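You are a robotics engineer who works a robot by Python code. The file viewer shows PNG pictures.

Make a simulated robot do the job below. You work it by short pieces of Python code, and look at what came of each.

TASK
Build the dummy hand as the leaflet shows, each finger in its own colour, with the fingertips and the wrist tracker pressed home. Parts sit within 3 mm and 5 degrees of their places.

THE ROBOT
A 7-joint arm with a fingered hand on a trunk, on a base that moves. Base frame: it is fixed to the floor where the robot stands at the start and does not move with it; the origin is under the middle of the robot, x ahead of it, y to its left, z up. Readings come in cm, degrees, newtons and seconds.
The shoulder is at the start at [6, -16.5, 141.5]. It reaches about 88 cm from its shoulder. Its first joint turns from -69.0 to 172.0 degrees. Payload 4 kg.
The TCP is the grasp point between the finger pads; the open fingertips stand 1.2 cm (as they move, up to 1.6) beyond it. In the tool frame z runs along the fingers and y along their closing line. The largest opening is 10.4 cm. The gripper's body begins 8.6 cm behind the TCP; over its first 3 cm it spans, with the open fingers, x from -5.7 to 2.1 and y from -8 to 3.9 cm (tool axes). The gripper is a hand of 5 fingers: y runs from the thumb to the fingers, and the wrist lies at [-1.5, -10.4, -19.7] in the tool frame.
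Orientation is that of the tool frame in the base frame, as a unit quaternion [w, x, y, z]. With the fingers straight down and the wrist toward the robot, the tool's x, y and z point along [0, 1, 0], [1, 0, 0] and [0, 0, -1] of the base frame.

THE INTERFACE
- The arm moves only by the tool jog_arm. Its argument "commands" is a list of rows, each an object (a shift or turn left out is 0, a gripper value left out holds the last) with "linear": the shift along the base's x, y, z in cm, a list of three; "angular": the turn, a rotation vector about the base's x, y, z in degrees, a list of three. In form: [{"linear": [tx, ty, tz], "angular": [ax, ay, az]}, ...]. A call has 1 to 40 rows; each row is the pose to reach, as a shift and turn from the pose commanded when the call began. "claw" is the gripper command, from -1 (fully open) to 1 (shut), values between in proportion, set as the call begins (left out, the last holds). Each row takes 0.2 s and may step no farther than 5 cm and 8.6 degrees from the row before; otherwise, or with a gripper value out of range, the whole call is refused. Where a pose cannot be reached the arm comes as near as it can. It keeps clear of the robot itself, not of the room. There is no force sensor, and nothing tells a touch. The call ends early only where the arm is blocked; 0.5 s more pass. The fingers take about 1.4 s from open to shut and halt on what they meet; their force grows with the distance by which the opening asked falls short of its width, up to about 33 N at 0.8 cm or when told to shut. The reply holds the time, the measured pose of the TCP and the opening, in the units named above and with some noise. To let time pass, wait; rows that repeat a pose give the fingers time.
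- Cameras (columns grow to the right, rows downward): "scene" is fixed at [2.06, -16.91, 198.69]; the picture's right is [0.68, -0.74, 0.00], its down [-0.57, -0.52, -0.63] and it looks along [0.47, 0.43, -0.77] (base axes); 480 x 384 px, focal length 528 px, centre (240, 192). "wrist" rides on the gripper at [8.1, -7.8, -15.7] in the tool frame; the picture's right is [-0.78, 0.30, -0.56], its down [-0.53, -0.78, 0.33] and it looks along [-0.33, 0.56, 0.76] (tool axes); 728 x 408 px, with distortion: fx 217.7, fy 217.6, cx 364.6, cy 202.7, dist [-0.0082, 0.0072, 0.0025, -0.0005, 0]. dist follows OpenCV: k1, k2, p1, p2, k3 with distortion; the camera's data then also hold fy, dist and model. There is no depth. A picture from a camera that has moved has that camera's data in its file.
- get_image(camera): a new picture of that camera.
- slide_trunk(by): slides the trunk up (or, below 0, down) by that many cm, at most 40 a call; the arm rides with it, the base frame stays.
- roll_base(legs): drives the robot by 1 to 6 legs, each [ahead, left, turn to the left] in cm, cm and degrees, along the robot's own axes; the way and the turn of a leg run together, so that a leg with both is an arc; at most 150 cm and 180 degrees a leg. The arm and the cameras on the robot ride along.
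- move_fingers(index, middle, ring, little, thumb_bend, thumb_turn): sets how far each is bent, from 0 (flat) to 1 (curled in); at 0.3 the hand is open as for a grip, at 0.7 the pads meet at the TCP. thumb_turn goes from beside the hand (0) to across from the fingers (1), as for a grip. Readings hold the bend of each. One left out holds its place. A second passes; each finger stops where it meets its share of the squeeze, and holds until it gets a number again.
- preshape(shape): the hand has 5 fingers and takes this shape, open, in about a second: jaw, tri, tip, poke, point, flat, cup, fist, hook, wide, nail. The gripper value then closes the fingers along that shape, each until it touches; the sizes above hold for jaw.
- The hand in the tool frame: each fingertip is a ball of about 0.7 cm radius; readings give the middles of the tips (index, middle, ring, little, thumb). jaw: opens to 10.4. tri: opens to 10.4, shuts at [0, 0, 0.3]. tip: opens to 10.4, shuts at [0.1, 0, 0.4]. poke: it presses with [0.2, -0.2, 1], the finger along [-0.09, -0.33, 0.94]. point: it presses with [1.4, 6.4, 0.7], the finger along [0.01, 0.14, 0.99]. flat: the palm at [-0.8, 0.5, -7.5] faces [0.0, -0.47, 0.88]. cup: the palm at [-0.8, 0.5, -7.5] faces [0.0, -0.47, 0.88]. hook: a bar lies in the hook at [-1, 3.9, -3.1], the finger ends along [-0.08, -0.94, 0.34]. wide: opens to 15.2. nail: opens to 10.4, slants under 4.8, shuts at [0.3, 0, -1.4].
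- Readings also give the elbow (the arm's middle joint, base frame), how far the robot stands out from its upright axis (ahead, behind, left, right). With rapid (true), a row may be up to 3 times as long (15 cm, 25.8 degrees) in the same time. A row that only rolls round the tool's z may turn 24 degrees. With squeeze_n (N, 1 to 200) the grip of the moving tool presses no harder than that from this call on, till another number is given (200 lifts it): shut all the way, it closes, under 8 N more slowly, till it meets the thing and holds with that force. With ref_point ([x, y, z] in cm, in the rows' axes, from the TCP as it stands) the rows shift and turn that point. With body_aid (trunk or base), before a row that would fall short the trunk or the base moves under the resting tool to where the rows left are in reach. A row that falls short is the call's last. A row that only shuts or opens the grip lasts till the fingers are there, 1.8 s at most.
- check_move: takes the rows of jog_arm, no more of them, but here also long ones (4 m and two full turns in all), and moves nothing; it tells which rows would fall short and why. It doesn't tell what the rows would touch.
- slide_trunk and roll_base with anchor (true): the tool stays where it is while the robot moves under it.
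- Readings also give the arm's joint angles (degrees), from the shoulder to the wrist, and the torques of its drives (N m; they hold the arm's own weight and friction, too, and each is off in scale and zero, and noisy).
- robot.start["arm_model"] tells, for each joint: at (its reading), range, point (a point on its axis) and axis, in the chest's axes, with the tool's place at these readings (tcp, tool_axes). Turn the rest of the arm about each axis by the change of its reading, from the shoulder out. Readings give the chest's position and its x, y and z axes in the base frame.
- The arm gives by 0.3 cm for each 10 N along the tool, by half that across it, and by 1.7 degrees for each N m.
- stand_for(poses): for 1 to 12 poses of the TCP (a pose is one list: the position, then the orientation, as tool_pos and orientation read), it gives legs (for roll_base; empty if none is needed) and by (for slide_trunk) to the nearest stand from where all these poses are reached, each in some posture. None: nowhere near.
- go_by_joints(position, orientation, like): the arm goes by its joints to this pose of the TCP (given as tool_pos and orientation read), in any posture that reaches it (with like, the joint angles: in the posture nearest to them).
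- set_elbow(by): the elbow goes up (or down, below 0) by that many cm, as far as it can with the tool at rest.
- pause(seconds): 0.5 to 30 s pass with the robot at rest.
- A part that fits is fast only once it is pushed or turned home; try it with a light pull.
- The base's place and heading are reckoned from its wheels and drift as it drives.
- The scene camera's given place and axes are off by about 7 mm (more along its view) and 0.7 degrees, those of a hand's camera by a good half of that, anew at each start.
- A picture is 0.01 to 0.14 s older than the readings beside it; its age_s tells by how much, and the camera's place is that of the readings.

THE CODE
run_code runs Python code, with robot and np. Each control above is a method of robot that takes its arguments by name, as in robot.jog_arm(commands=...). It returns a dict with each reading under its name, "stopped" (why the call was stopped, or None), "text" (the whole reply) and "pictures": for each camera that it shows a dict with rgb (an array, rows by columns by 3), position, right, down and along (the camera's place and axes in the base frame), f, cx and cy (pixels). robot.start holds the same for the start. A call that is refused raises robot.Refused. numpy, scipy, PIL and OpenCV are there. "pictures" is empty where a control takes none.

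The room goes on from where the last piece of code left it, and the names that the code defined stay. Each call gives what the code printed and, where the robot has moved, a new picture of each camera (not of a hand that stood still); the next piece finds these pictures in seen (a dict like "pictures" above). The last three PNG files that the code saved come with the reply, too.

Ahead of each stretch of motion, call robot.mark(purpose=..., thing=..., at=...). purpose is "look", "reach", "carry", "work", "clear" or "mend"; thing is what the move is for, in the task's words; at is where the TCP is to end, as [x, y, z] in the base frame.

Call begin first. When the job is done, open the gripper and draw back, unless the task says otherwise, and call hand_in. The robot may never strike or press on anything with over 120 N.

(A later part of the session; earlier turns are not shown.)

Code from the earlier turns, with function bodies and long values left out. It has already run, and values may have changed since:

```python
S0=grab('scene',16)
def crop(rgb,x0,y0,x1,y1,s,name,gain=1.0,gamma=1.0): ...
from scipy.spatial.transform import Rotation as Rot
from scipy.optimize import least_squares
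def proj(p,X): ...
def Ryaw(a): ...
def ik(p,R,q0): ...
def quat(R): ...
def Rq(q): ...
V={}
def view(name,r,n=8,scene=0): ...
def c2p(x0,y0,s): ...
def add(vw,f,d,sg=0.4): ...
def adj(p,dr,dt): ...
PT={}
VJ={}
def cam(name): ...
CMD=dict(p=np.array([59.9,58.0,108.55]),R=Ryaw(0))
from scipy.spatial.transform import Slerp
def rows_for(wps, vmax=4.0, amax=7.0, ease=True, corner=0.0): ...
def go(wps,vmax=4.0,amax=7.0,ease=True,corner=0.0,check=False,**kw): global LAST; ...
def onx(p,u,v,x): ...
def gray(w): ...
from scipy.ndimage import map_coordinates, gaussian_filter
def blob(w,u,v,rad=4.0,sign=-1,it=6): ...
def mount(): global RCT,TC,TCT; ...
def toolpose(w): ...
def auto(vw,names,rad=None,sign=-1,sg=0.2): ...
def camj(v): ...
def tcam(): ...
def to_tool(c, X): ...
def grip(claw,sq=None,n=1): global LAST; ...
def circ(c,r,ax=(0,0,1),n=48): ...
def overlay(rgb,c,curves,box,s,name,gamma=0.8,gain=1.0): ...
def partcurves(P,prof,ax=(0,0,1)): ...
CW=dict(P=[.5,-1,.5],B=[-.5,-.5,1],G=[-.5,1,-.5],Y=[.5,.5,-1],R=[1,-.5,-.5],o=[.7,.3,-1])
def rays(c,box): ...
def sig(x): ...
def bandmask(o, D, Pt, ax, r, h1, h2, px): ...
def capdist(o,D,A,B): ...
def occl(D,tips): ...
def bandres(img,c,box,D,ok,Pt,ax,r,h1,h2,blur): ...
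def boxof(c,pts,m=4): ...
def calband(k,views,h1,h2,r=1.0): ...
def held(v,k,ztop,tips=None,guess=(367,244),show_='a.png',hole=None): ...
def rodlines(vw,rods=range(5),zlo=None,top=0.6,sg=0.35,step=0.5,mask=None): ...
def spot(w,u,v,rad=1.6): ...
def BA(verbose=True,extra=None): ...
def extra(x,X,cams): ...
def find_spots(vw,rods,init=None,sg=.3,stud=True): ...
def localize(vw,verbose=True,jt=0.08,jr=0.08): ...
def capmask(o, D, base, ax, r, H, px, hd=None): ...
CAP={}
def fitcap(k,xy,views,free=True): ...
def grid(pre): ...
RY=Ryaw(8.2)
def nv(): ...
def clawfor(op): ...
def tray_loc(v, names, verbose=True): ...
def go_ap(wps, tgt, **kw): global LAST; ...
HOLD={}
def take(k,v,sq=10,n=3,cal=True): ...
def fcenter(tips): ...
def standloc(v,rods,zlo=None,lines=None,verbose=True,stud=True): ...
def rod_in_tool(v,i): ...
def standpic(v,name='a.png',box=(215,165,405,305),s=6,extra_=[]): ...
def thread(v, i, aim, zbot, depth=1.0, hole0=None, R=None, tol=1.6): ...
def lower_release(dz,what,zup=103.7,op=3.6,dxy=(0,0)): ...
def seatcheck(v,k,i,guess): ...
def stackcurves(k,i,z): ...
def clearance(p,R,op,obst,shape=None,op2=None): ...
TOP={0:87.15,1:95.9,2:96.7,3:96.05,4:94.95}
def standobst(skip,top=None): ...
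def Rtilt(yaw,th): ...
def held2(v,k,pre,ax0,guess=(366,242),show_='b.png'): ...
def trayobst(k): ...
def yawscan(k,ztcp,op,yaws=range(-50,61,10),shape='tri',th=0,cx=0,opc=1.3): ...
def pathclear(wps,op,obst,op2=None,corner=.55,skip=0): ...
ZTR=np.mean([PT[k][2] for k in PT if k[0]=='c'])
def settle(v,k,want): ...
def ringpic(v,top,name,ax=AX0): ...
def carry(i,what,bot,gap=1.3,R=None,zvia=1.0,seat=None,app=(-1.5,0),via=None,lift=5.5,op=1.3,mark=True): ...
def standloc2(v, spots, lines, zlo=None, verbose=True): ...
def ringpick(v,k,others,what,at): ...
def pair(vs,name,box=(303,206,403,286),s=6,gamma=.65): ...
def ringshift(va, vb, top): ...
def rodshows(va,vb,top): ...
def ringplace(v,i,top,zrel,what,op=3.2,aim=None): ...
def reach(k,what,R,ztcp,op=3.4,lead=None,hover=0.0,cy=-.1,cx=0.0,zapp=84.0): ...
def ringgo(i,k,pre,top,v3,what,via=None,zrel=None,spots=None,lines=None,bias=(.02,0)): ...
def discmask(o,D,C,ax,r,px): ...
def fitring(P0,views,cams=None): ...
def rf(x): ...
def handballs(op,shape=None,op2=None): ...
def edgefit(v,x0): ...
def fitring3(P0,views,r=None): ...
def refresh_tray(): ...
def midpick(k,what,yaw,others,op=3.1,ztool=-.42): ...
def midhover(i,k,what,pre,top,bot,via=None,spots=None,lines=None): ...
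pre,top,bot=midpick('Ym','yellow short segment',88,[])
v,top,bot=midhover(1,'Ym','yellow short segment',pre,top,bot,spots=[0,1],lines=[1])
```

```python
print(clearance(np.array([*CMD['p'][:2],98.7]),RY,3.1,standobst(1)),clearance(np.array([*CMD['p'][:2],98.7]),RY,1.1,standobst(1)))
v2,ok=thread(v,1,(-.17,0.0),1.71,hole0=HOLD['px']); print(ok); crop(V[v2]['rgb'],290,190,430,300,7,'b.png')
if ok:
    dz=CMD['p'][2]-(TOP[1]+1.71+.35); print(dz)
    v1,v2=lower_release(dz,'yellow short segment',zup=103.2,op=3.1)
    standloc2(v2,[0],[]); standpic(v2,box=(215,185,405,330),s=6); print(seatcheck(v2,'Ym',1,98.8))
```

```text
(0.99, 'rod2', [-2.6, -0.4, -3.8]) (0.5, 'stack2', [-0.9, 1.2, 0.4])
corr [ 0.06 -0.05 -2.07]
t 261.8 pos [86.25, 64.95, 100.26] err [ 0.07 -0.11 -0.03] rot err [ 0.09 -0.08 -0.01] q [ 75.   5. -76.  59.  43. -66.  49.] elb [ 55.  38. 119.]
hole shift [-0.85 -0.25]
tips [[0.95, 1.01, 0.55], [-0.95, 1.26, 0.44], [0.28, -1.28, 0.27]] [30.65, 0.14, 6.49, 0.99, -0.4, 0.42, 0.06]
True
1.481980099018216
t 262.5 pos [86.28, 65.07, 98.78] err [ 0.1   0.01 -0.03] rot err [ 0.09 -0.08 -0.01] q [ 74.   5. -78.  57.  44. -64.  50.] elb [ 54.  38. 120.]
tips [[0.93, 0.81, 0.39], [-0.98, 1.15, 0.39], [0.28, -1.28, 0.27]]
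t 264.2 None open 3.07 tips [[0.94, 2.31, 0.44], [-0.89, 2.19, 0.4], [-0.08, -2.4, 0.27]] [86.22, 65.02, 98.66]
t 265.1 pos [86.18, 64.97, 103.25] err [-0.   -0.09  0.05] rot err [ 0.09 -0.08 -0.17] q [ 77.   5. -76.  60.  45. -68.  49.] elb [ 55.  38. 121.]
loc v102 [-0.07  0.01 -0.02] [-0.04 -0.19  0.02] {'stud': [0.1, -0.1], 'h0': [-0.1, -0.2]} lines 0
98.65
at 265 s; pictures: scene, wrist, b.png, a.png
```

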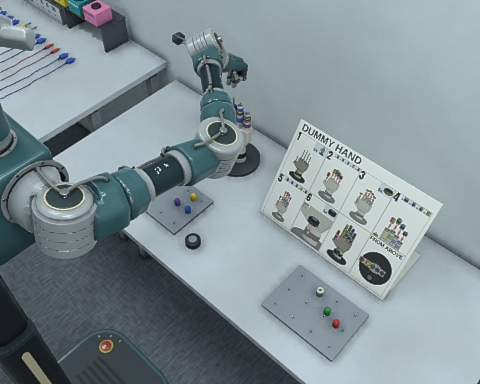

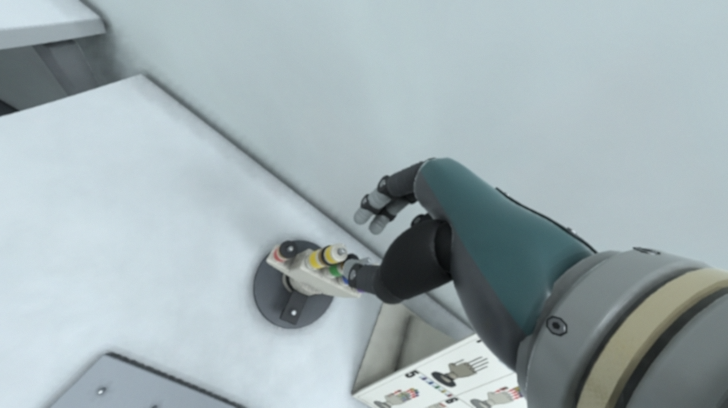

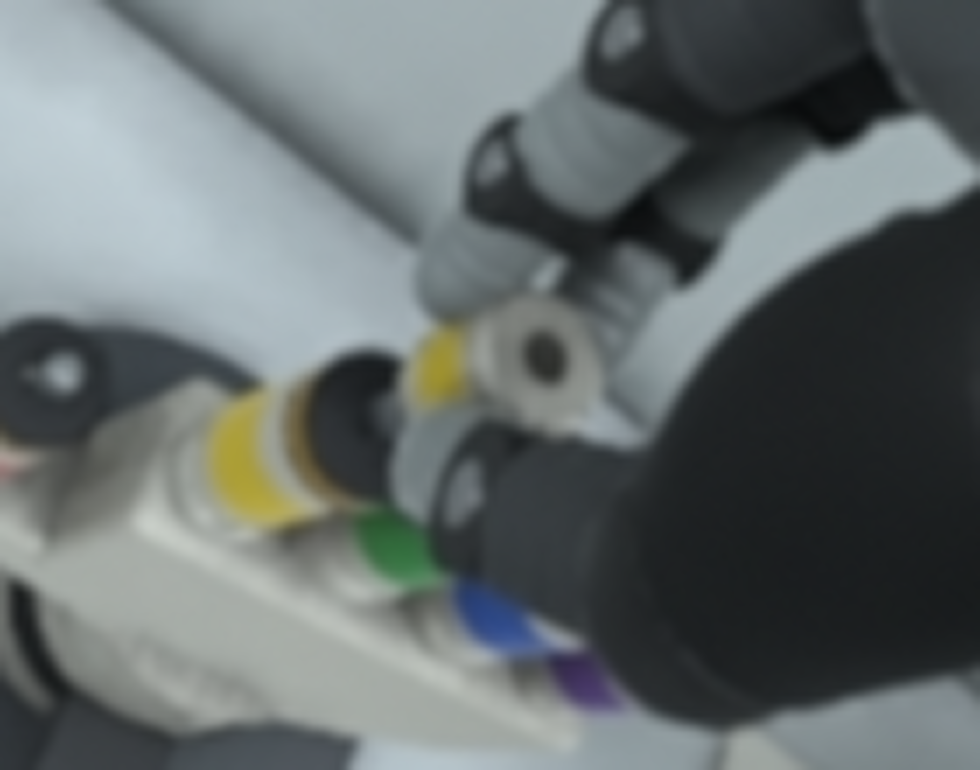

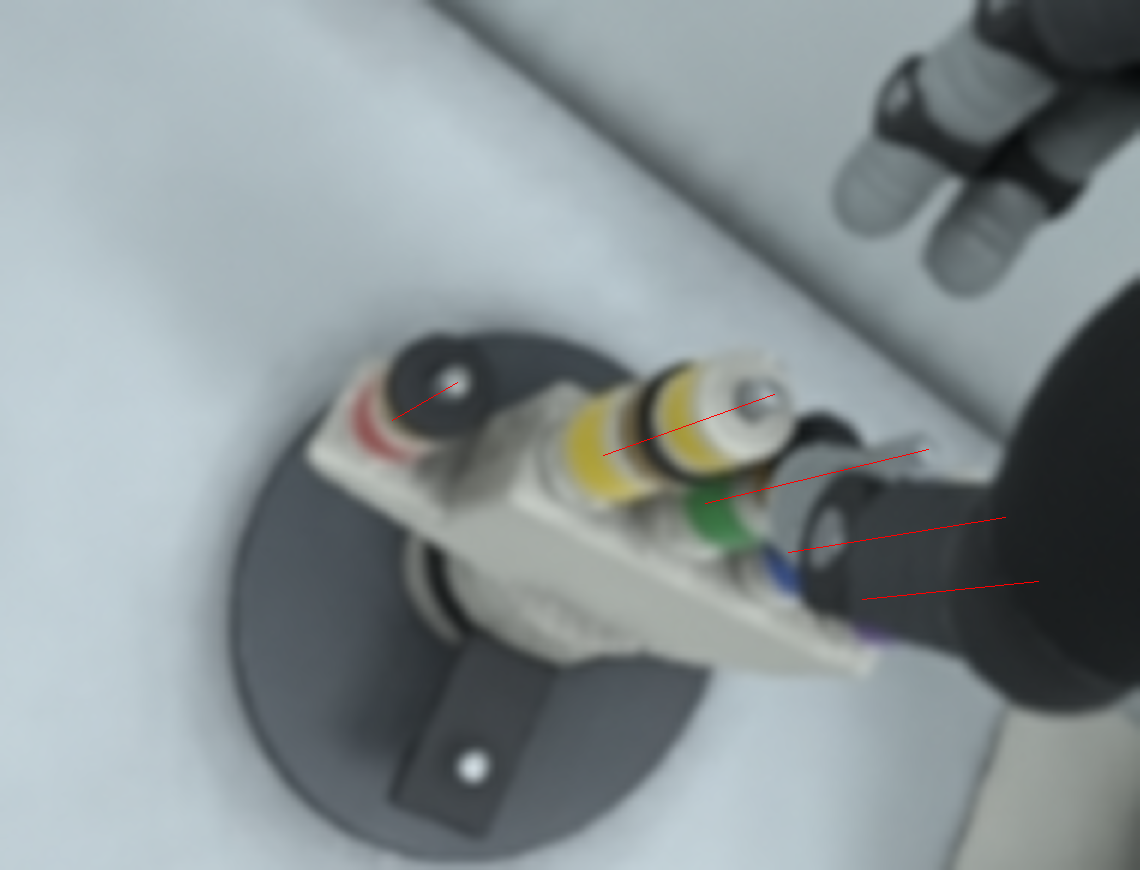

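```python
TOP[1]=98.75
yawscan('Gm',PT['Gm'][2]-.42,3.1,yaws=range(-20,41,7))
pre,top,bot=midpick('Gm','green short segment',8.2,[])
```

```text
Gm tri [(-20, 0.58, 'e21'), (-13, 0.51, 'e21'), (-6, 0.47, 'e21'), (1, 0.46, 'e21'), (8, 0.46, 'e21'), (15, 0.47, 'e21'), (22, 0.5, 'e21'), (29, 0.56, 'e21'), (36, 0.63, 'e21')]
path clearance (1.09, 'rod2', [-0.9, 2.2, 0.4], [83.9, 63.2, 103.1]) (2.32, 'e21', [0.9, 2.2, 0.4], [66.5, 12.8, 80.9])
t 270.3 pos [66.78, 12.76, 79.11] err [ 0.29 -0.04 -0.03] rot err [ 0.09 -0.08 -0.17] q [ 48.  71. -87.  79.  75. -14.  10.] elb [ 32.   7. 119.]
loc v103 [-0.01 -0.02  0.  ] [ 0.07 -0.04  0.01] {'Gm': [0.1, -0.0]} lines 0
pre [ 0.01 -0.11 -0.33]
Gm ['v103'] [0.88 0.67 1.77 1.45] rms 1.4854846723069992
t 272.0 None open 0.9 tips [[0.9, 0.79, 0.4], [-0.84, 1.07, 0.44], [-0.02, -1.47, 0.31]] [66.71, 12.78, 79.09]
[-0.14 -0.11  1.37]
v104 hole px [366.47 242.57] top [-0.14 -0.01 -0.33] tilt deg [-0.33 -1.7 ] bottom [-0.15 -0.08  2.21] upright [-0.14 -0.01  2.21] rms 1.4
at 272 s; pictures: scene, wrist, c.png, d.png
```

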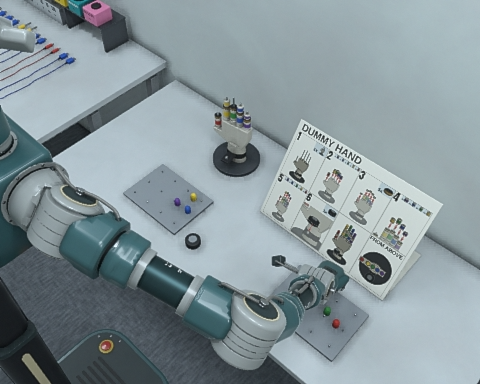

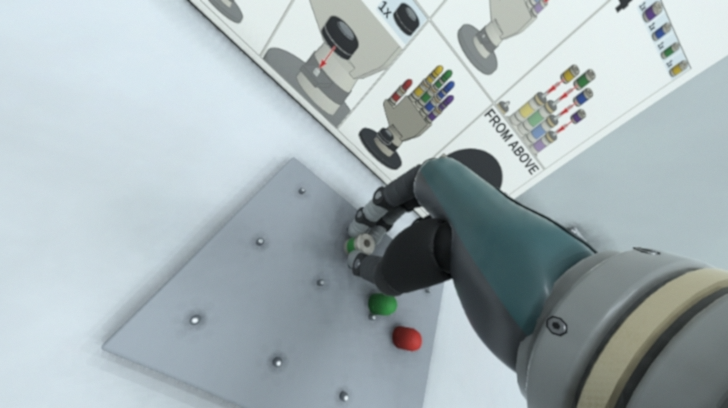

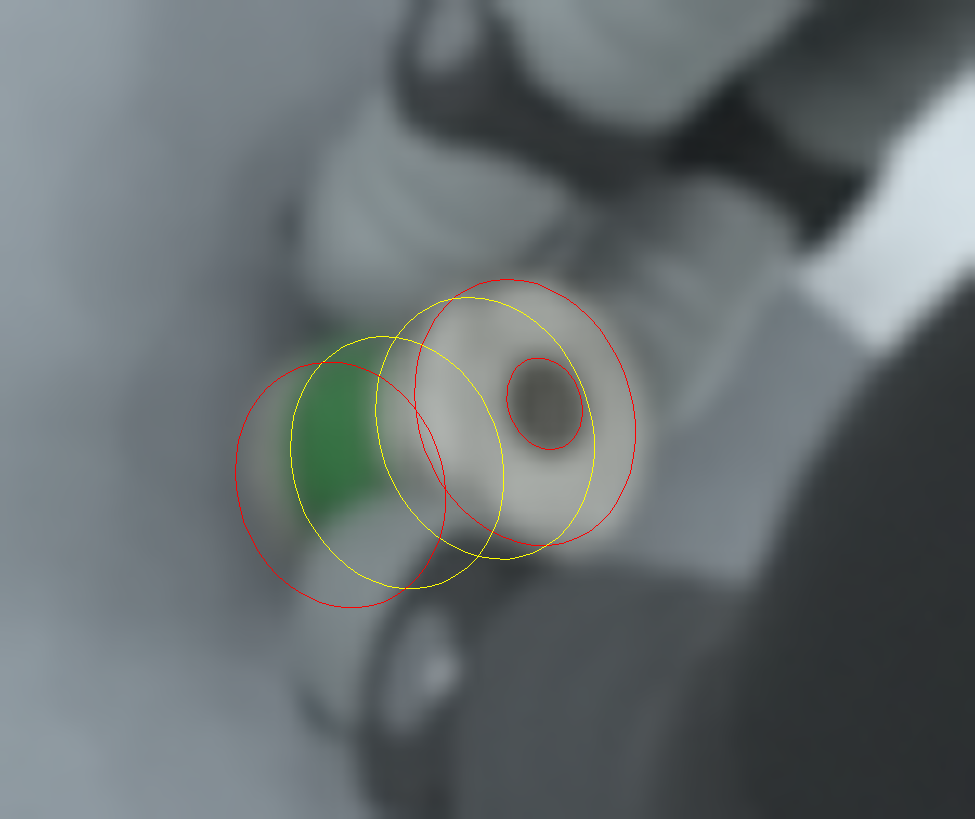

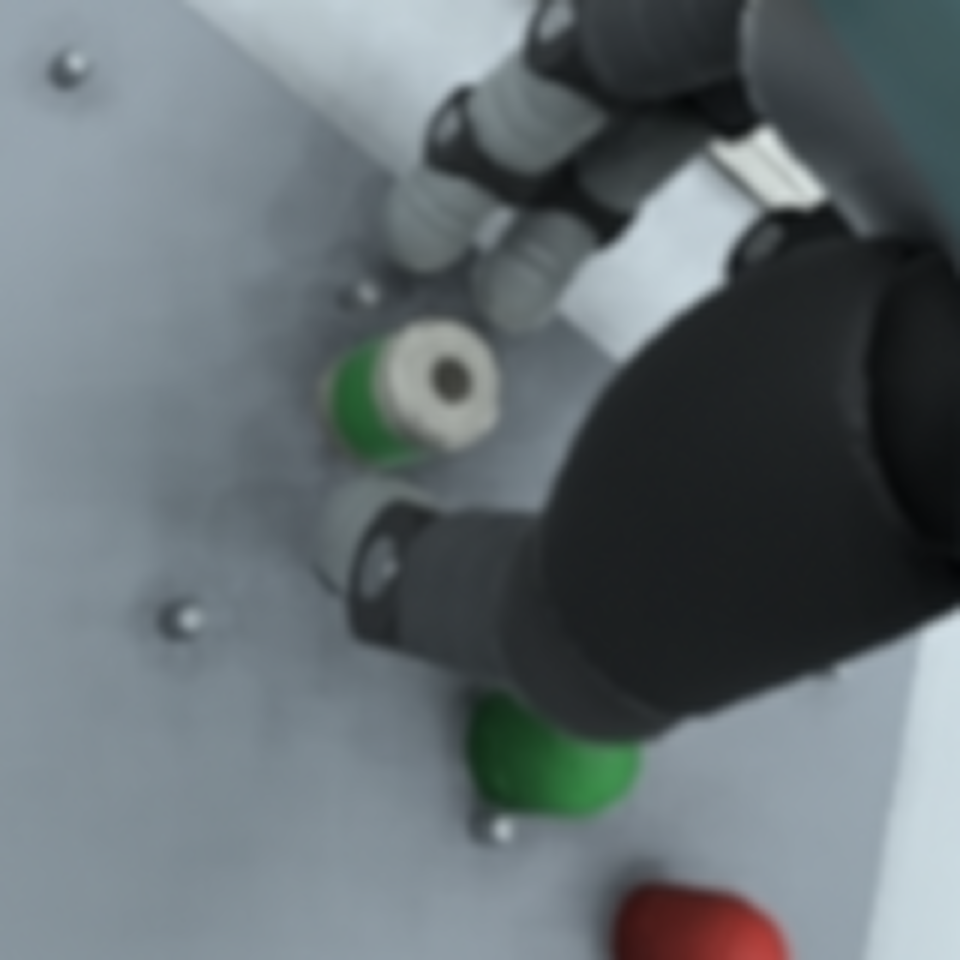

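```python
v,top,bot=midhover(2,'Gm','green short segment',pre,top,bot,spots=[0,2],lines=[2])
```

```text
path clearance (3.18, 'rod2', [0.0, -1.5, 0.3], [86.6, 62.7, 105.1])
t 276.8 pos [86.63, 62.68, 105.04] err [ 0.07 -0.02 -0.01] rot err [ 0.09 -0.08 -0.17] q [ 79.   9. -75.  62.  47. -69.  47.] elb [ 55.  36. 122.]
tips [[1.0, 0.77, 0.46], [-0.84, 1.07, 0.44], [-2.64, -0.44, -6.62], [-3.73, -0.56, -7.0], [-0.06, -1.35, 0.31]]
v105 hole px [365.99 242.28] top [-0.08 -0.01 -0.33] tilt deg [-0.92 -3.45] bottom [-0.13 -0.16  2.21] upright [-0.08 -0.01  2.21] rms 1.3
[-0.07 -0.02  1.33]
loc v105 [-0.01 -0.04  0.02] [ 0.09 -0.02  0.04] {'stud': [0.1, -0.1], 'h0': [0.1, 0.2], 'h2': [0.0, -0.2]} lines 0
rod [-0.06 -0.08  4.18] raw [[-0.15 -0.    4.14]]
at 277 s; pictures: scene, wrist, b.png, a.png
```

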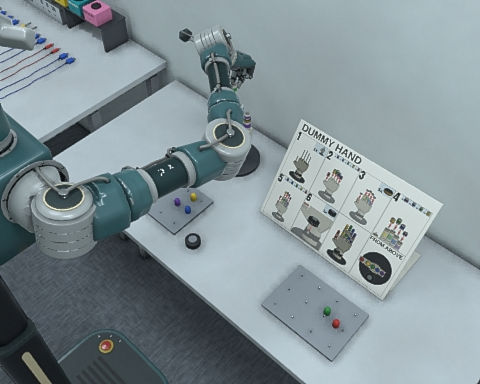

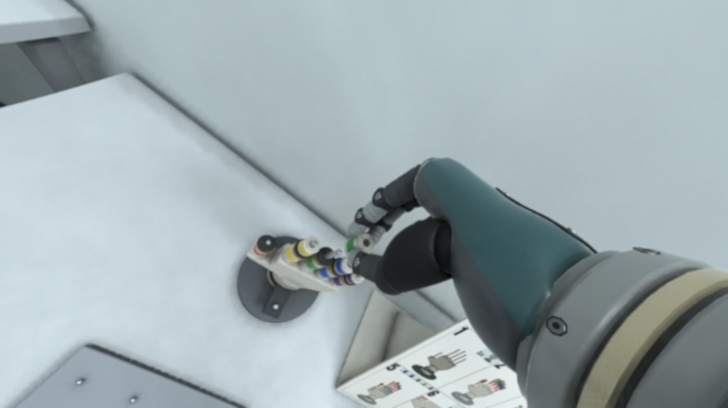

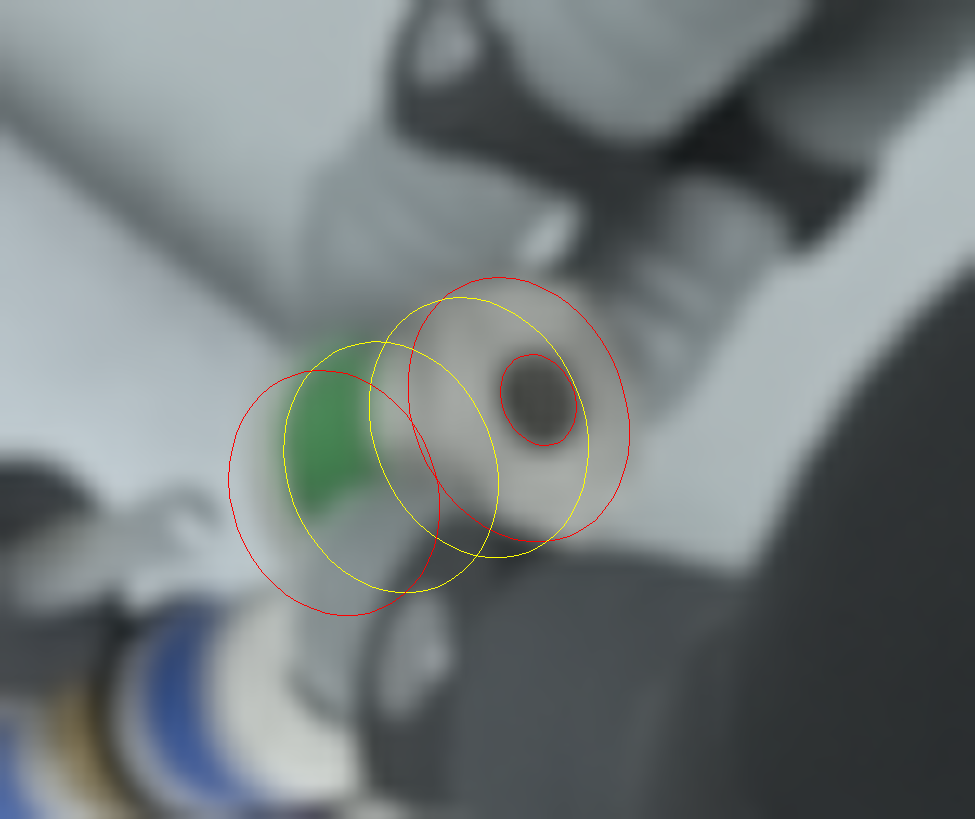

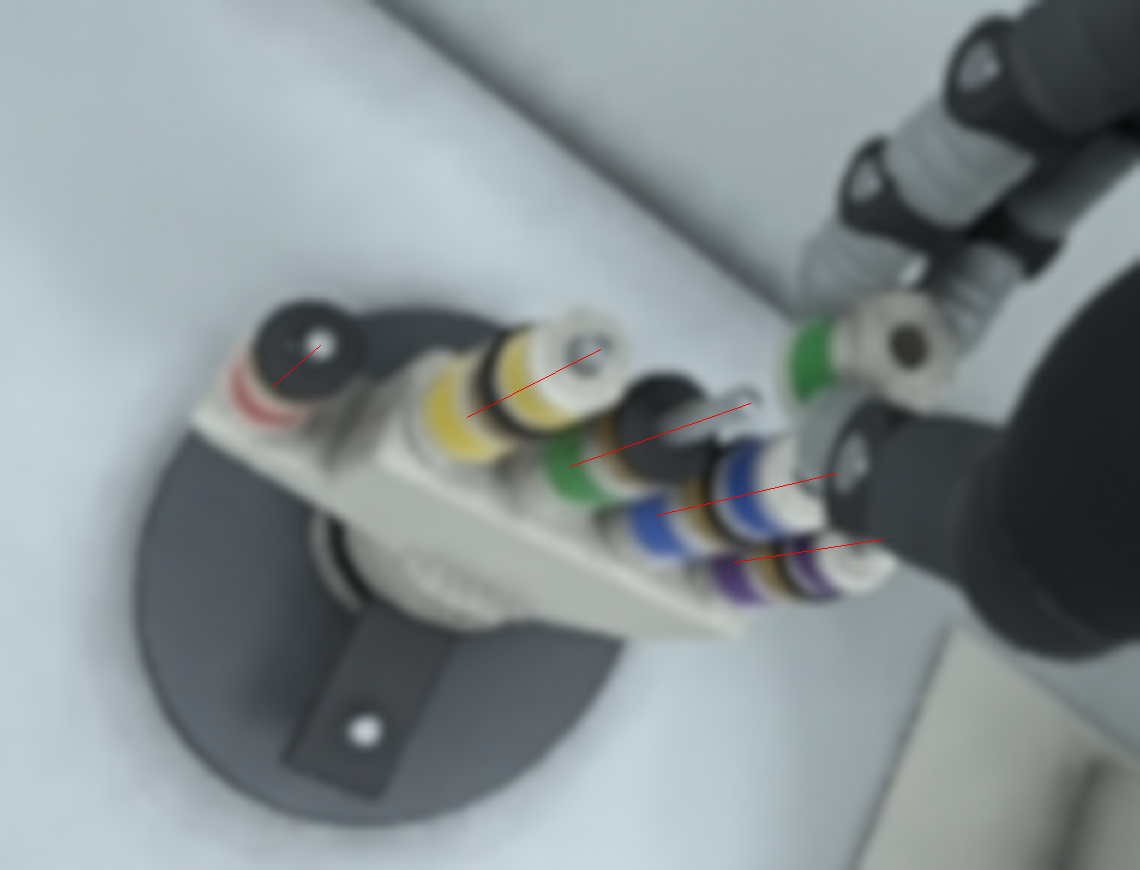

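```python
print(clearance(np.array([*CMD['p'][:2],100.0]),RY,3.1,standobst(2)),clearance(np.array([*CMD['p'][:2],100.0]),RY,1.1,standobst(2)))
v2,ok=thread(v,2,(-.09,-.08),2.21,hole0=HOLD['px']); print(ok); crop(V[v2]['rgb'],290,190,430,300,7,'b.png')
if ok:
    dz=CMD['p'][2]-(TOP[2]+2.21+.35); print(dz)
    v1,v2=lower_release(dz,'green short segment',zup=103.6,op=3.1)
    standloc2(v2,[0],[]); standpic(v2,box=(215,185,405,330),s=6); print(seatcheck(v2,'Gm',2,100.0))
```

```text
(0.99, 'stack1', [0.9, 2.2, 0.4]) (0.35, 'stack3', [-0.9, 1.2, 0.4])
corr [-0.01  0.03 -1.97]
t 278.3 pos [86.67, 62.69, 102.03] err [ 0.11 -0.04 -0.05] rot err [ 0.09 -0.08 -0.17] q [ 77.   9. -78.  62.  47. -66.  49.] elb [ 55.  36. 121.]
hole shift [-0.31 -0.22]
tips [[0.98, 0.81, 0.54], [-0.84, 1.07, 0.44], [0.14, -1.37, 0.32]] [30.44, 0.33, 6.92, 0.77, -0.34, 0.43, 0.12]
True
2.0245057045995765
t 279.6 pos [86.72, 62.58, 100.03] err [ 0.16 -0.15 -0.03] rot err [ 0.09 -0.08 -0.17] q [ 75.   8. -78.  60.  45. -65.  49.] elb [ 55.  36. 120.]
tips [[0.98, 0.81, 0.54], [-0.84, 1.07, 0.44], [0.14, -1.37, 0.32]]
t 281.3 None open 2.81 tips [[0.78, 2.25, 0.57], [-0.8, 2.27, 0.45], [0.02, -2.31, 0.31]] [86.72, 62.84, 100.09]
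t 282.1 pos [86.72, 62.75, 103.57] err [ 0.16  0.02 -0.03] rot err [-0.08 -0.09 -0.01] q [ 78.   9. -76.  62.  47. -68.  48.] elb [ 55.  36. 122.]
loc v108 [-0.03  0.01 -0.  ] [-0.04 -0.04 -0.  ] {'stud': [0.3, -0.1], 'h0': [-0.1, -0.0]} lines 0
99.7
at 282 s; pictures: scene, wrist, b.png, a.png
```

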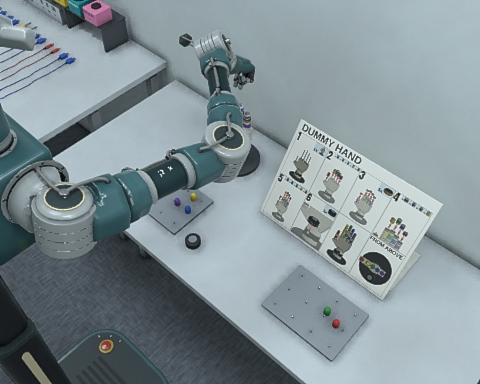

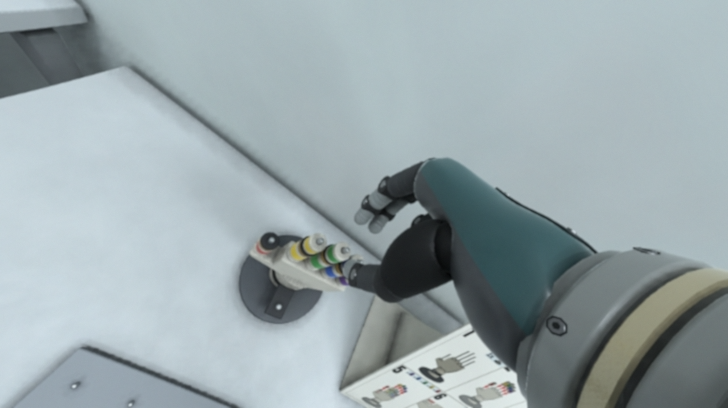

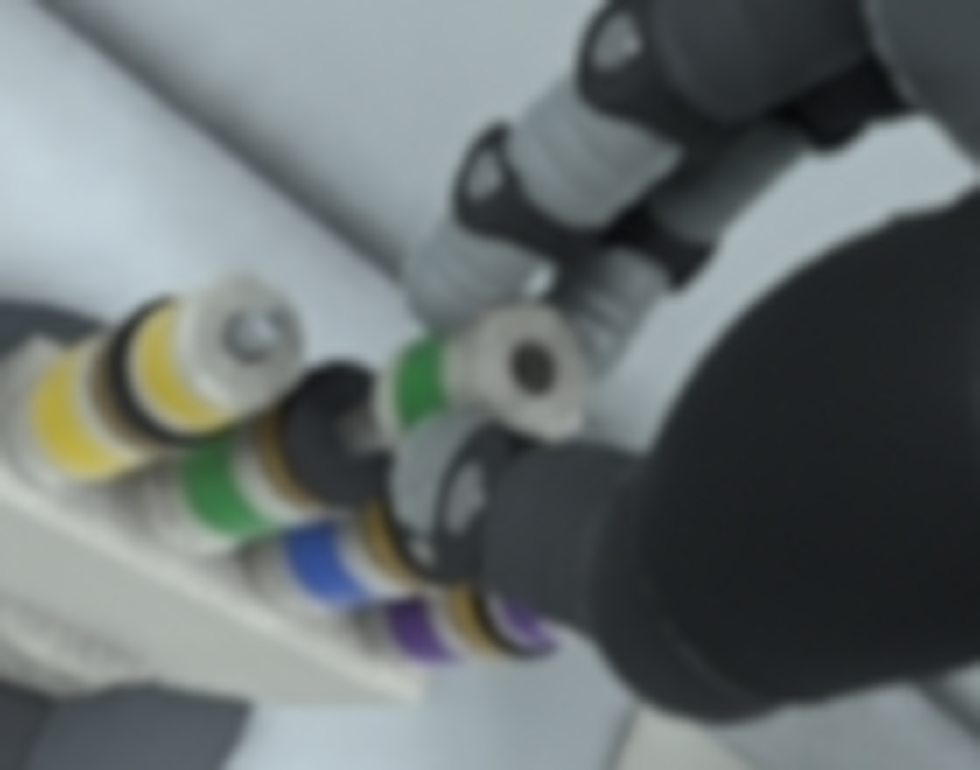

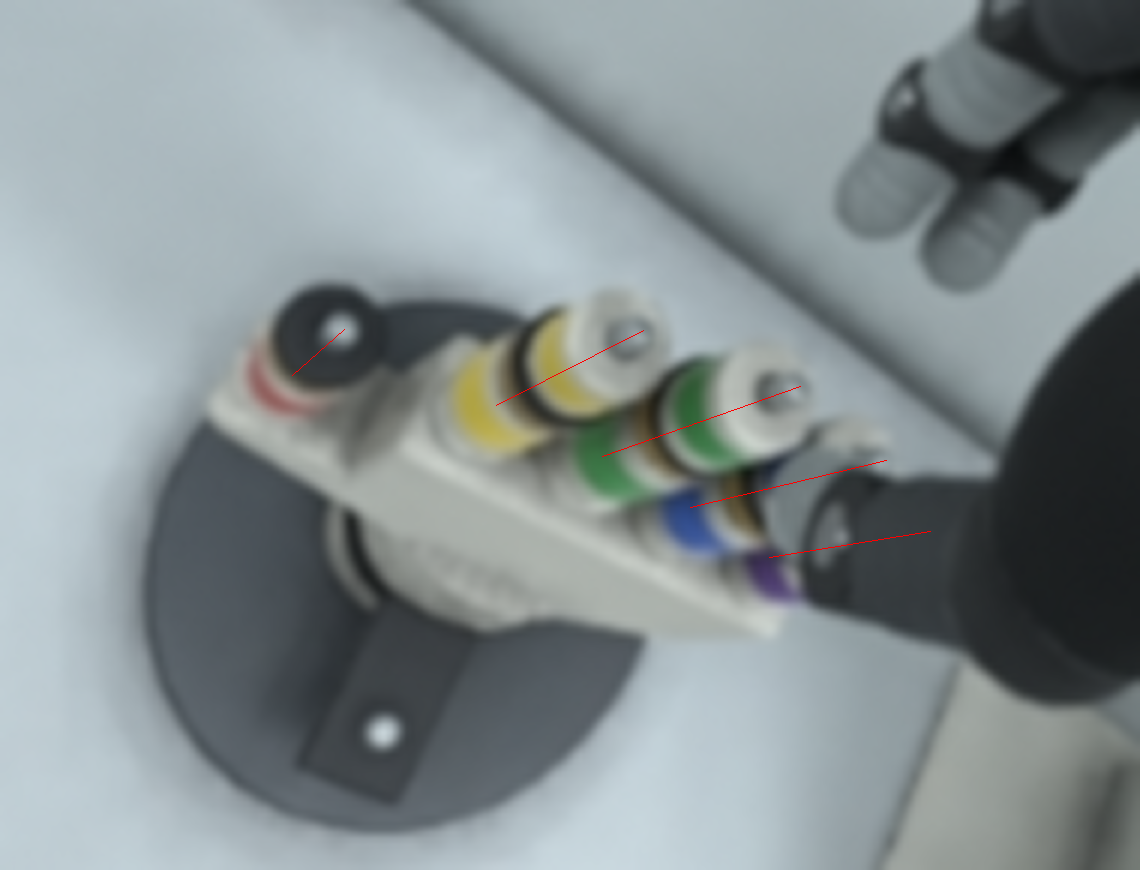

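```python
TOP[2]=99.9
crop(V['v103']['rgb'],250,0,520,190,4.5,'a.png')
print([ (k,np.round(w['tcp']).tolist()) for k,w in V.items() if 'tcp' in w and w['tcp'][0]<72])
print(CAP)
```

```text
[('v1', [37.0, 78.0, 101.0]), ('v2', [60.0, 58.0, 122.0]), ('v3', [60.0, 58.0, 109.0]), ('v4', [62.0, 38.0, 99.0]), ('v5', [64.0, 19.0, 87.0]), ('v6', [65.0, 19.0, 82.0]), ('v7', [65.0, 19.0, 80.0]), ('v8', [65.0, 19.0, 80.0]), ('v14', [61.0, 14.0, 80.0]), ('v15', [61.0, 14.0, 80.0]), ('v20', [66.0, 3.0, 81.0]), ('v21', [66.0, 3.0, 81.0]), ('v26', [59.0, 4.0, 80.0]), ('v27', [59.0, 4.0, 80.0]), ('v32', [68.0, 63.0, 95.0]), ('v33', [58.0, 67.0, 80.0]), ('v34', [58.0, 67.0, 80.0]), ('v39', [60.0, 72.0, 80.0]), ('v40', [60.0, 72.0, 78.0]), ('v41', [60.0, 72.0, 78.0]), ('v42', [60.0, 72.0, 83.0]), ('v46', [68.0, 62.0, 81.0]), ('v47', [68.0, 63.0, 78.0]), ('v48', [68.0, 63.0, 83.0]), ('v53', [64.0, 66.0, 80.0]), ('v54', [65.0, 66.0, 78.0]), ('v55', [65.0, 66.0, 83.0]), ('v60', [56.0, 11.0, 80.0]), ('v61', [56.0, 12.0, 78.0]), ('v62', [56.0, 11.0, 83.0]), ('v67', [68.0, 8.0, 80.0]), ('v68', [68.0, 8.0, 78.0]), ('v69', [68.0, 8.0, 83.0]), ('v70', [68.0, 8.0, 83.0]), ('v71', [65.0, 11.0, 81.0]), ('v72', [65.0, 11.0, 78.0]), ('v73', [65.0, 11.0, 78.0]), ('v74', [61.0, 33.0, 79.0]), ('v75', [61.0, 33.0, 78.0]), ('v76', [61.0, 33.0, 78.0]), ('v77', [61.0, 33.0, 80.0]), ('v78', [61.0, 33.0, 77.0]), ('v79', [61.0, 33.0, 77.0]), ('v80', [61.0, 33.0, 81.0]), ('v85', [57.0, 18.0, 78.0]), ('v86', [57.0, 18.0, 78.0]), ('v91', [57.0, 62.0, 79.0]), ('v92', [57.0, 62.0, 79.0]), ('v97', [57.0, 59.0, 79.0]), ('v98', [57.0, 59.0, 79.0]), ('v103', [67.0, 13.0, 79.0]), ('v104', [67.0, 13.0, 79.0])]
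{'Pt': array([61.34, 60.81,  0.78,  2.43]), 'Bt': array([61.5 , 56.55,  0.78,  2.41]), 'Yt': array([65.78, 58.72,  0.79,  2.47]), 'Gt': array([63.63,  8.21,  0.74,  2.6 ]), 'Rt': array([62.49,  4.6 ,  0.78,  2.67])}
at 282 s; pictures: a.png
```

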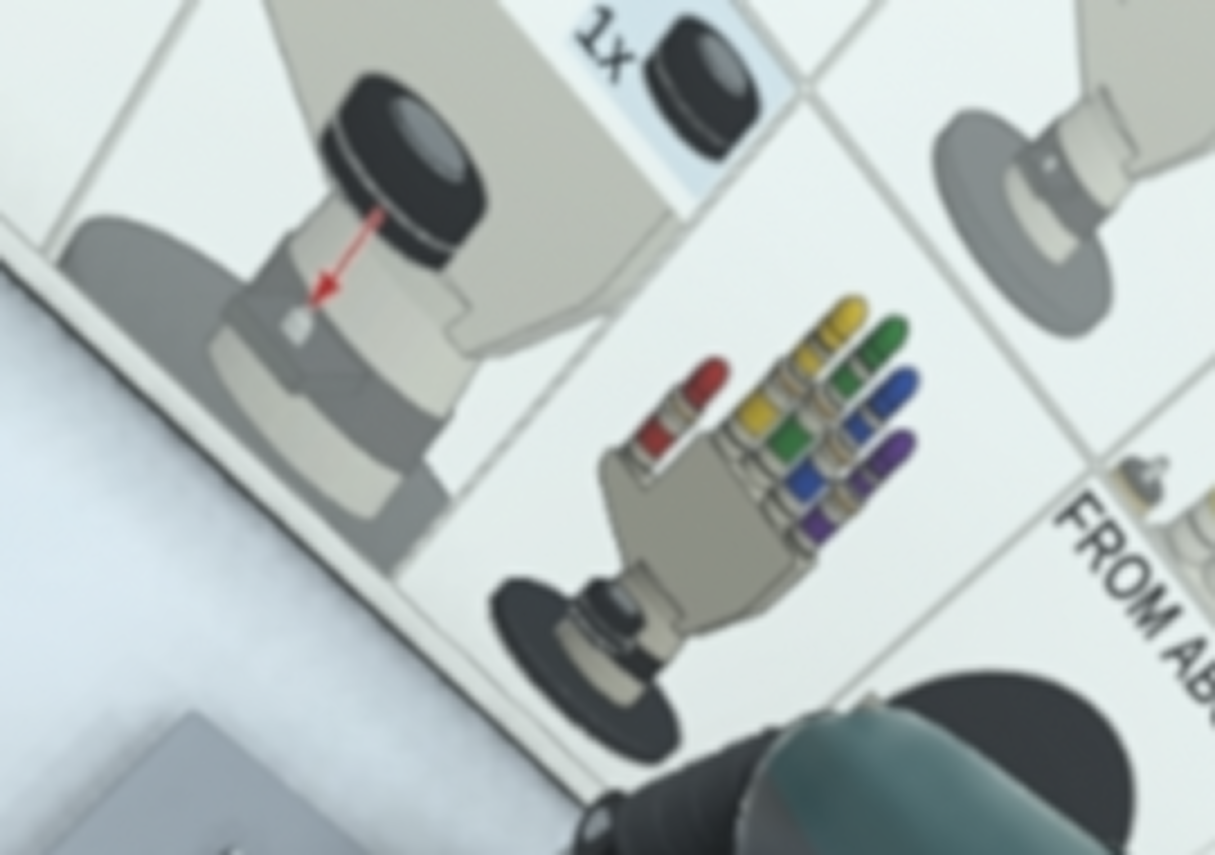

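```python
from PIL import Image, ImageDraw
def capoutline(B,ax,r,H,hd=None):
    hd=hd or r; B=np.array(B,float); ax=np.array(ax,float)
    return [circ(B,r,ax),circ(B+ax*(H-hd),r,ax),circ(B+ax*(H-hd+hd*.87),r*.5,ax)]
def capmont(k,views,fn='a.png',sz=240,x=None):
    x=CAP[k] if x is None else x; ims=[]
    for v in views:
        c=cam('S') if v=='S' else camj(v); w=S0 if v=='S' else V[v]
        C=np.array([x[0],x[1],ZTR+1.2]); uv=proj(c,C)[0]; d=(C-c['position'])@c['along']
        if d<3 or not(10<uv[0]<w['rgb'].shape[1]-10 and 10<uv[1]<w['rgb'].shape[0]-10): continue
        h=int(max(9,2.2*c['f']/d)); b=(int(uv[0])-h,int(uv[1])-h,int(uv[0])+h,int(uv[1])+h)
        im=Image.fromarray(np.clip(w['rgb'],0,255).astype(np.uint8)).crop(b).resize((sz,sz),Image.BICUBIC); dr=ImageDraw.Draw(im); s=sz/(2*h)
        for L in capoutline([x[0],x[1],ZTR],[0,0,1],x[2],x[3]):
            q=(proj(c,L)-b[:2]+.5)*s
            for a in q[::2]: dr.point(tuple(a),fill='white')
        dr.text((3,3),v+(' J' if v in VJ else ''),fill='black'); ims.append(im)
    n=5; M=Image.new('RGB',(n*sz,((len(ims)+n-1)//n)*sz))
    for j,im in enumerate(ims): M.paste(im,((j%n)*sz,(j//n)*sz))
    M.save(fn)
RV=['S','v4','v5','v6','v7','v14','v20','v26','v60','v61','v62','v67','v68','v69','v71','v72','v74','v85','v103']
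capmont('Rt',RV,'a.png'); capmont('Gt',RV,'b.png')
```

```text
at 282 s; pictures: a.png, b.png
```

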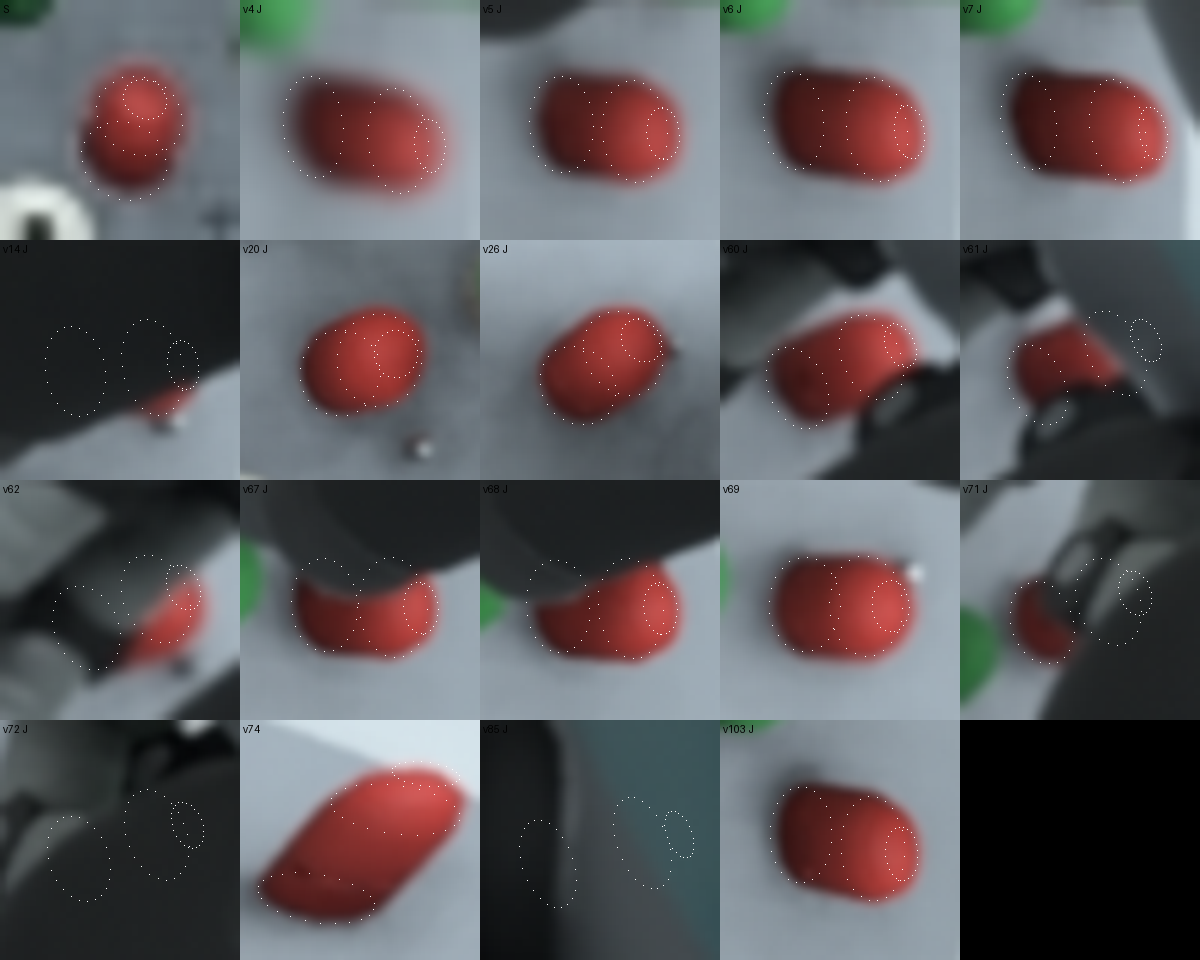

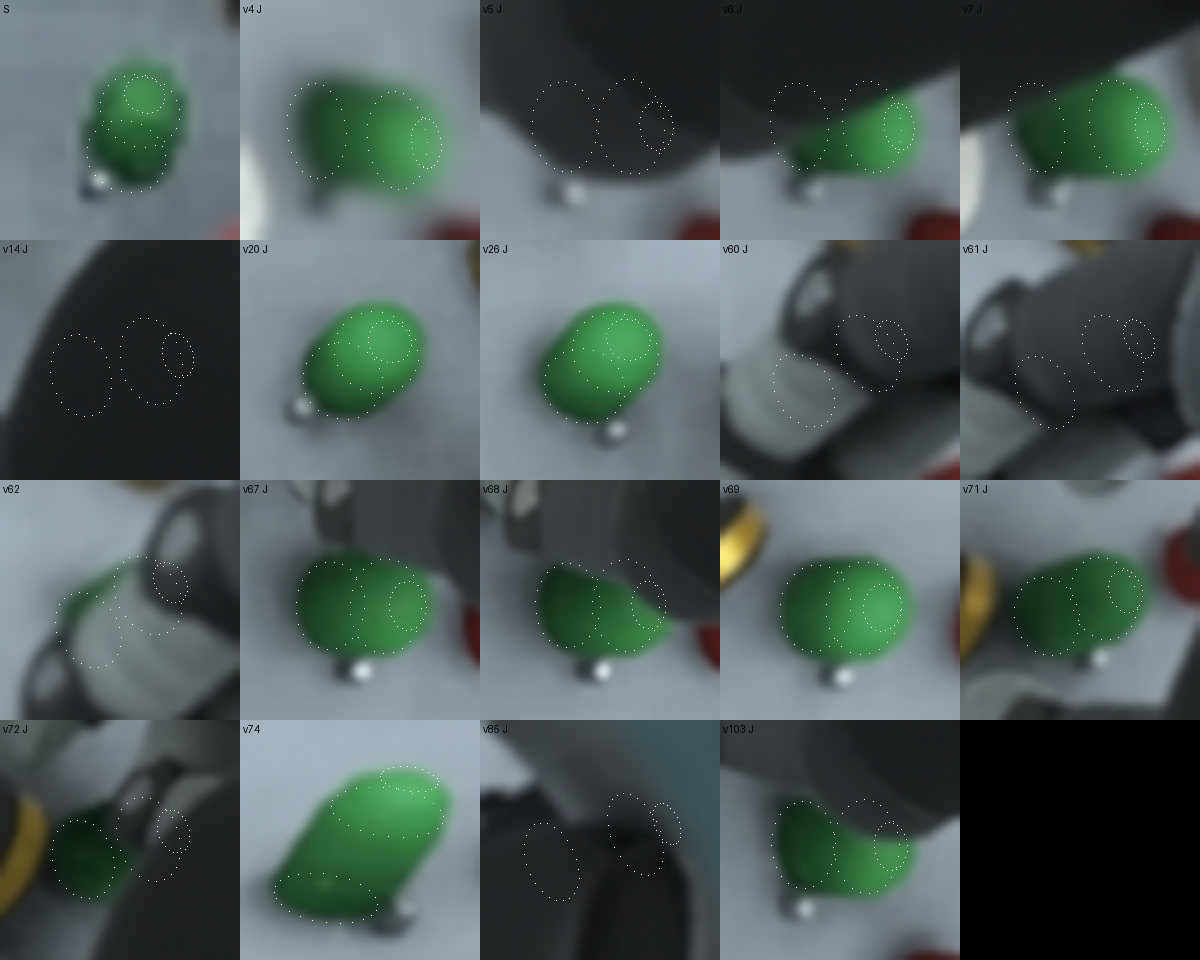

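```python
def fitcap2(k,views,x0=None,zfree=True):
    x0=CAP[k] if x0 is None else x0; xy=x0[:2]; data=[]
    for v in views:
        c=cam('S') if v=='S' else camj(v); w=S0 if v=='S' else V[v]
        box=boxof(c,np.r_[circ([*xy,ZTR],1.0),circ([*xy,ZTR+2.6],.9)],3); img=(w['rgb']@np.array(CW[k[0]]))[box[1]:box[3],box[0]:box[2]]
        data.append((img,c,rays(c,box),1.0 if v=='S' else 1.4))
    def f(x):
        res=[]
        for img,c,D,bl in data:
            B=np.array([x[0],x[1],x[4]]); m=gaussian_filter(capmask(c['position'],D,B,np.array([0,0,1.]),x[2],x[3],np.linalg.norm(B-c['position'])/c['f']),bl)
            H,W=m.shape; U,Vv=np.meshgrid(np.linspace(-1,1,W),np.linspace(-1,1,H)); A=np.stack([m,m*U,m*Vv,np.ones_like(m)],-1).reshape(-1,4)
            res.append(A@np.linalg.lstsq(A,img.ravel(),rcond=None)[0]-img.ravel())
        res.append([(x[4]-ZTR)*(300 if zfree else 30000)])
        return np.concatenate(res)
    s=least_squares(f,[*x0[:4],ZTR],loss='linear',x_scale=.05); print(k,s.x,np.sqrt(np.mean(s.fun**2))); return s.x
a=fitcap2('Rt',['v5','v6','v7','v20','v26','v69','v74','v103'])
b=fitcap2('Gt',['v20','v26','v69','v74','v4'])
a2=fitcap2('Rt',['v5','v6','v7','v20','v26','v69','v74','v103'],zfree=False)
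b2=fitcap2('Gt',['v20','v26','v69','v74','v4'],zfree=False)
LV=['S','v2','v3','v4','v32','v33','v39','v40','v42','v46','v47','v48','v53','v54','v55','v91','v97']
capmont('Pt',LV,'a.png',200); capmont('Bt',LV,'b.png',200); capmont('Yt',LV,'c.png',200)
T0=PT['t0']
for shape,cx in(('jaw',-.2),('tri',0)):
  for th in(0,-8,-15):
    out=[]
    for yaw in range(20,121,8):
        R=Rtilt(yaw,th); p=np.array([T0[0],T0[1],92.8])-R@[cx,0,0]
        c=min(clearance(p,R,o_,standobst(0),shape,o2) for o_,o2 in((2.6,2.6),(1.0,-.3))); out.append((yaw,c[0],c[1]))
    print(shape,th,out)
```

```text
Rt [62.49  4.64  0.81  2.51 76.99] 5.274188325976865
Gt [63.65  8.23  0.81  2.44 77.01] 3.0943802725321383
Rt [62.49  4.62  0.81  2.6  76.89] 5.405105300238232
Gt [63.65  8.23  0.81  2.55 76.89] 3.196159943672682
jaw 0 [(20, -0.32, 'stack1'), (28, 0.04, 'stack1'), (36, 0.41, 'stack1'), (44, 0.29, 'stack1'), (52, -0.1, 'stack1'), (60, -0.52, 'stack1'), (68, -0.96, 'stack1'), (76, -1.4, 'stack1'), (84, -1.72, 'stack1'), (92, -1.72, 'stack1'), (100, -1.78, 'rod1'), (108, -1.72, 'stack1'), (116, -1.72, 'stack1')]
jaw -8 [(20, -0.3, 'stack1'), (28, 0.05, 'stack1'), (36, 0.41, 'stack1'), (44, 0.38, 'palm18_-1.1'), (52, 0.19, 'palm18_-1.1'), (60, 0.07, 'palm18_-1.1'), (68, -0.15, 'stack1'), (76, -0.58, 'stack1'), (84, -1.03, 'stack1'), (92, -1.48, 'stack1'), (100, -1.72, 'stack1'), (108, -1.72, 'stack1'), (116, -1.78, 'rod1')]
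jaw -15 [(20, -0.33, 'stack1'), (28, 0.07, 'stack1'), (36, 0.42, 'stack1'), (44, 0.34, 'palm18_-1.1'), (52, 0.16, 'palm18_-1.1'), (60, 0.04, 'palm18_-1.1'), (68, -0.06, 'stack1'), (76, -0.34, 'stack1'), (84, -0.65, 'stack1'), (92, -0.95, 'stack1'), (100, -1.36, 'stack1'), (108, -1.69, 'stack1'), (116, -1.72, 'stack1')]
tri 0 [(20, -0.79, 'stack1'), (28, -0.78, 'stack1'), (36, -0.74, 'stack1'), (44, -0.61, 'stack1'), (52, -0.29, 'stack1'), (60, -0.71, 'stack1'), (68, -1.15, 'stack1'), (76, -1.59, 'stack1'), (84, -1.72, 'stack1'), (92, -1.78, 'rod1'), (100, -1.78, 'rod1'), (108, -1.72, 'stack1'), (116, -1.72, 'stack1')]
tri -8 [(20, -0.79, 'stack1'), (28, -0.78, 'stack1'), (36, -0.73, 'stack1'), (44, -0.32, 'stack1'), (52, -0.15, 'stack1'), (60, 0.06, 'palm18_-1.1'), (68, -0.35, 'stack1'), (76, -0.78, 'stack1'), (84, -1.23, 'stack1'), (92, -1.68, 'stack1'), (100, -1.72, 'stack1'), (108, -1.78, 'rod1'), (116, -1.78, 'rod1')]
tri -15 [(20, -0.79, 'stack1'), (28, -0.78, 'stack1'), (36, -0.78, 'stack1'), (44, -0.42, 'stack1'), (52, -0.06, 'stack1'), (60, 0.04, 'stack1'), (68, -0.23, 'stack1'), (76, -0.51, 'stack1'), (84, -0.83, 'stack1'), (92, -1.1, 'stack1'), (100, -1.56, 'stack1'), (108, -1.72, 'stack1'), (116, -1.72, 'stack1')]
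at 282 s; pictures: a.png, b.png, c.png
```

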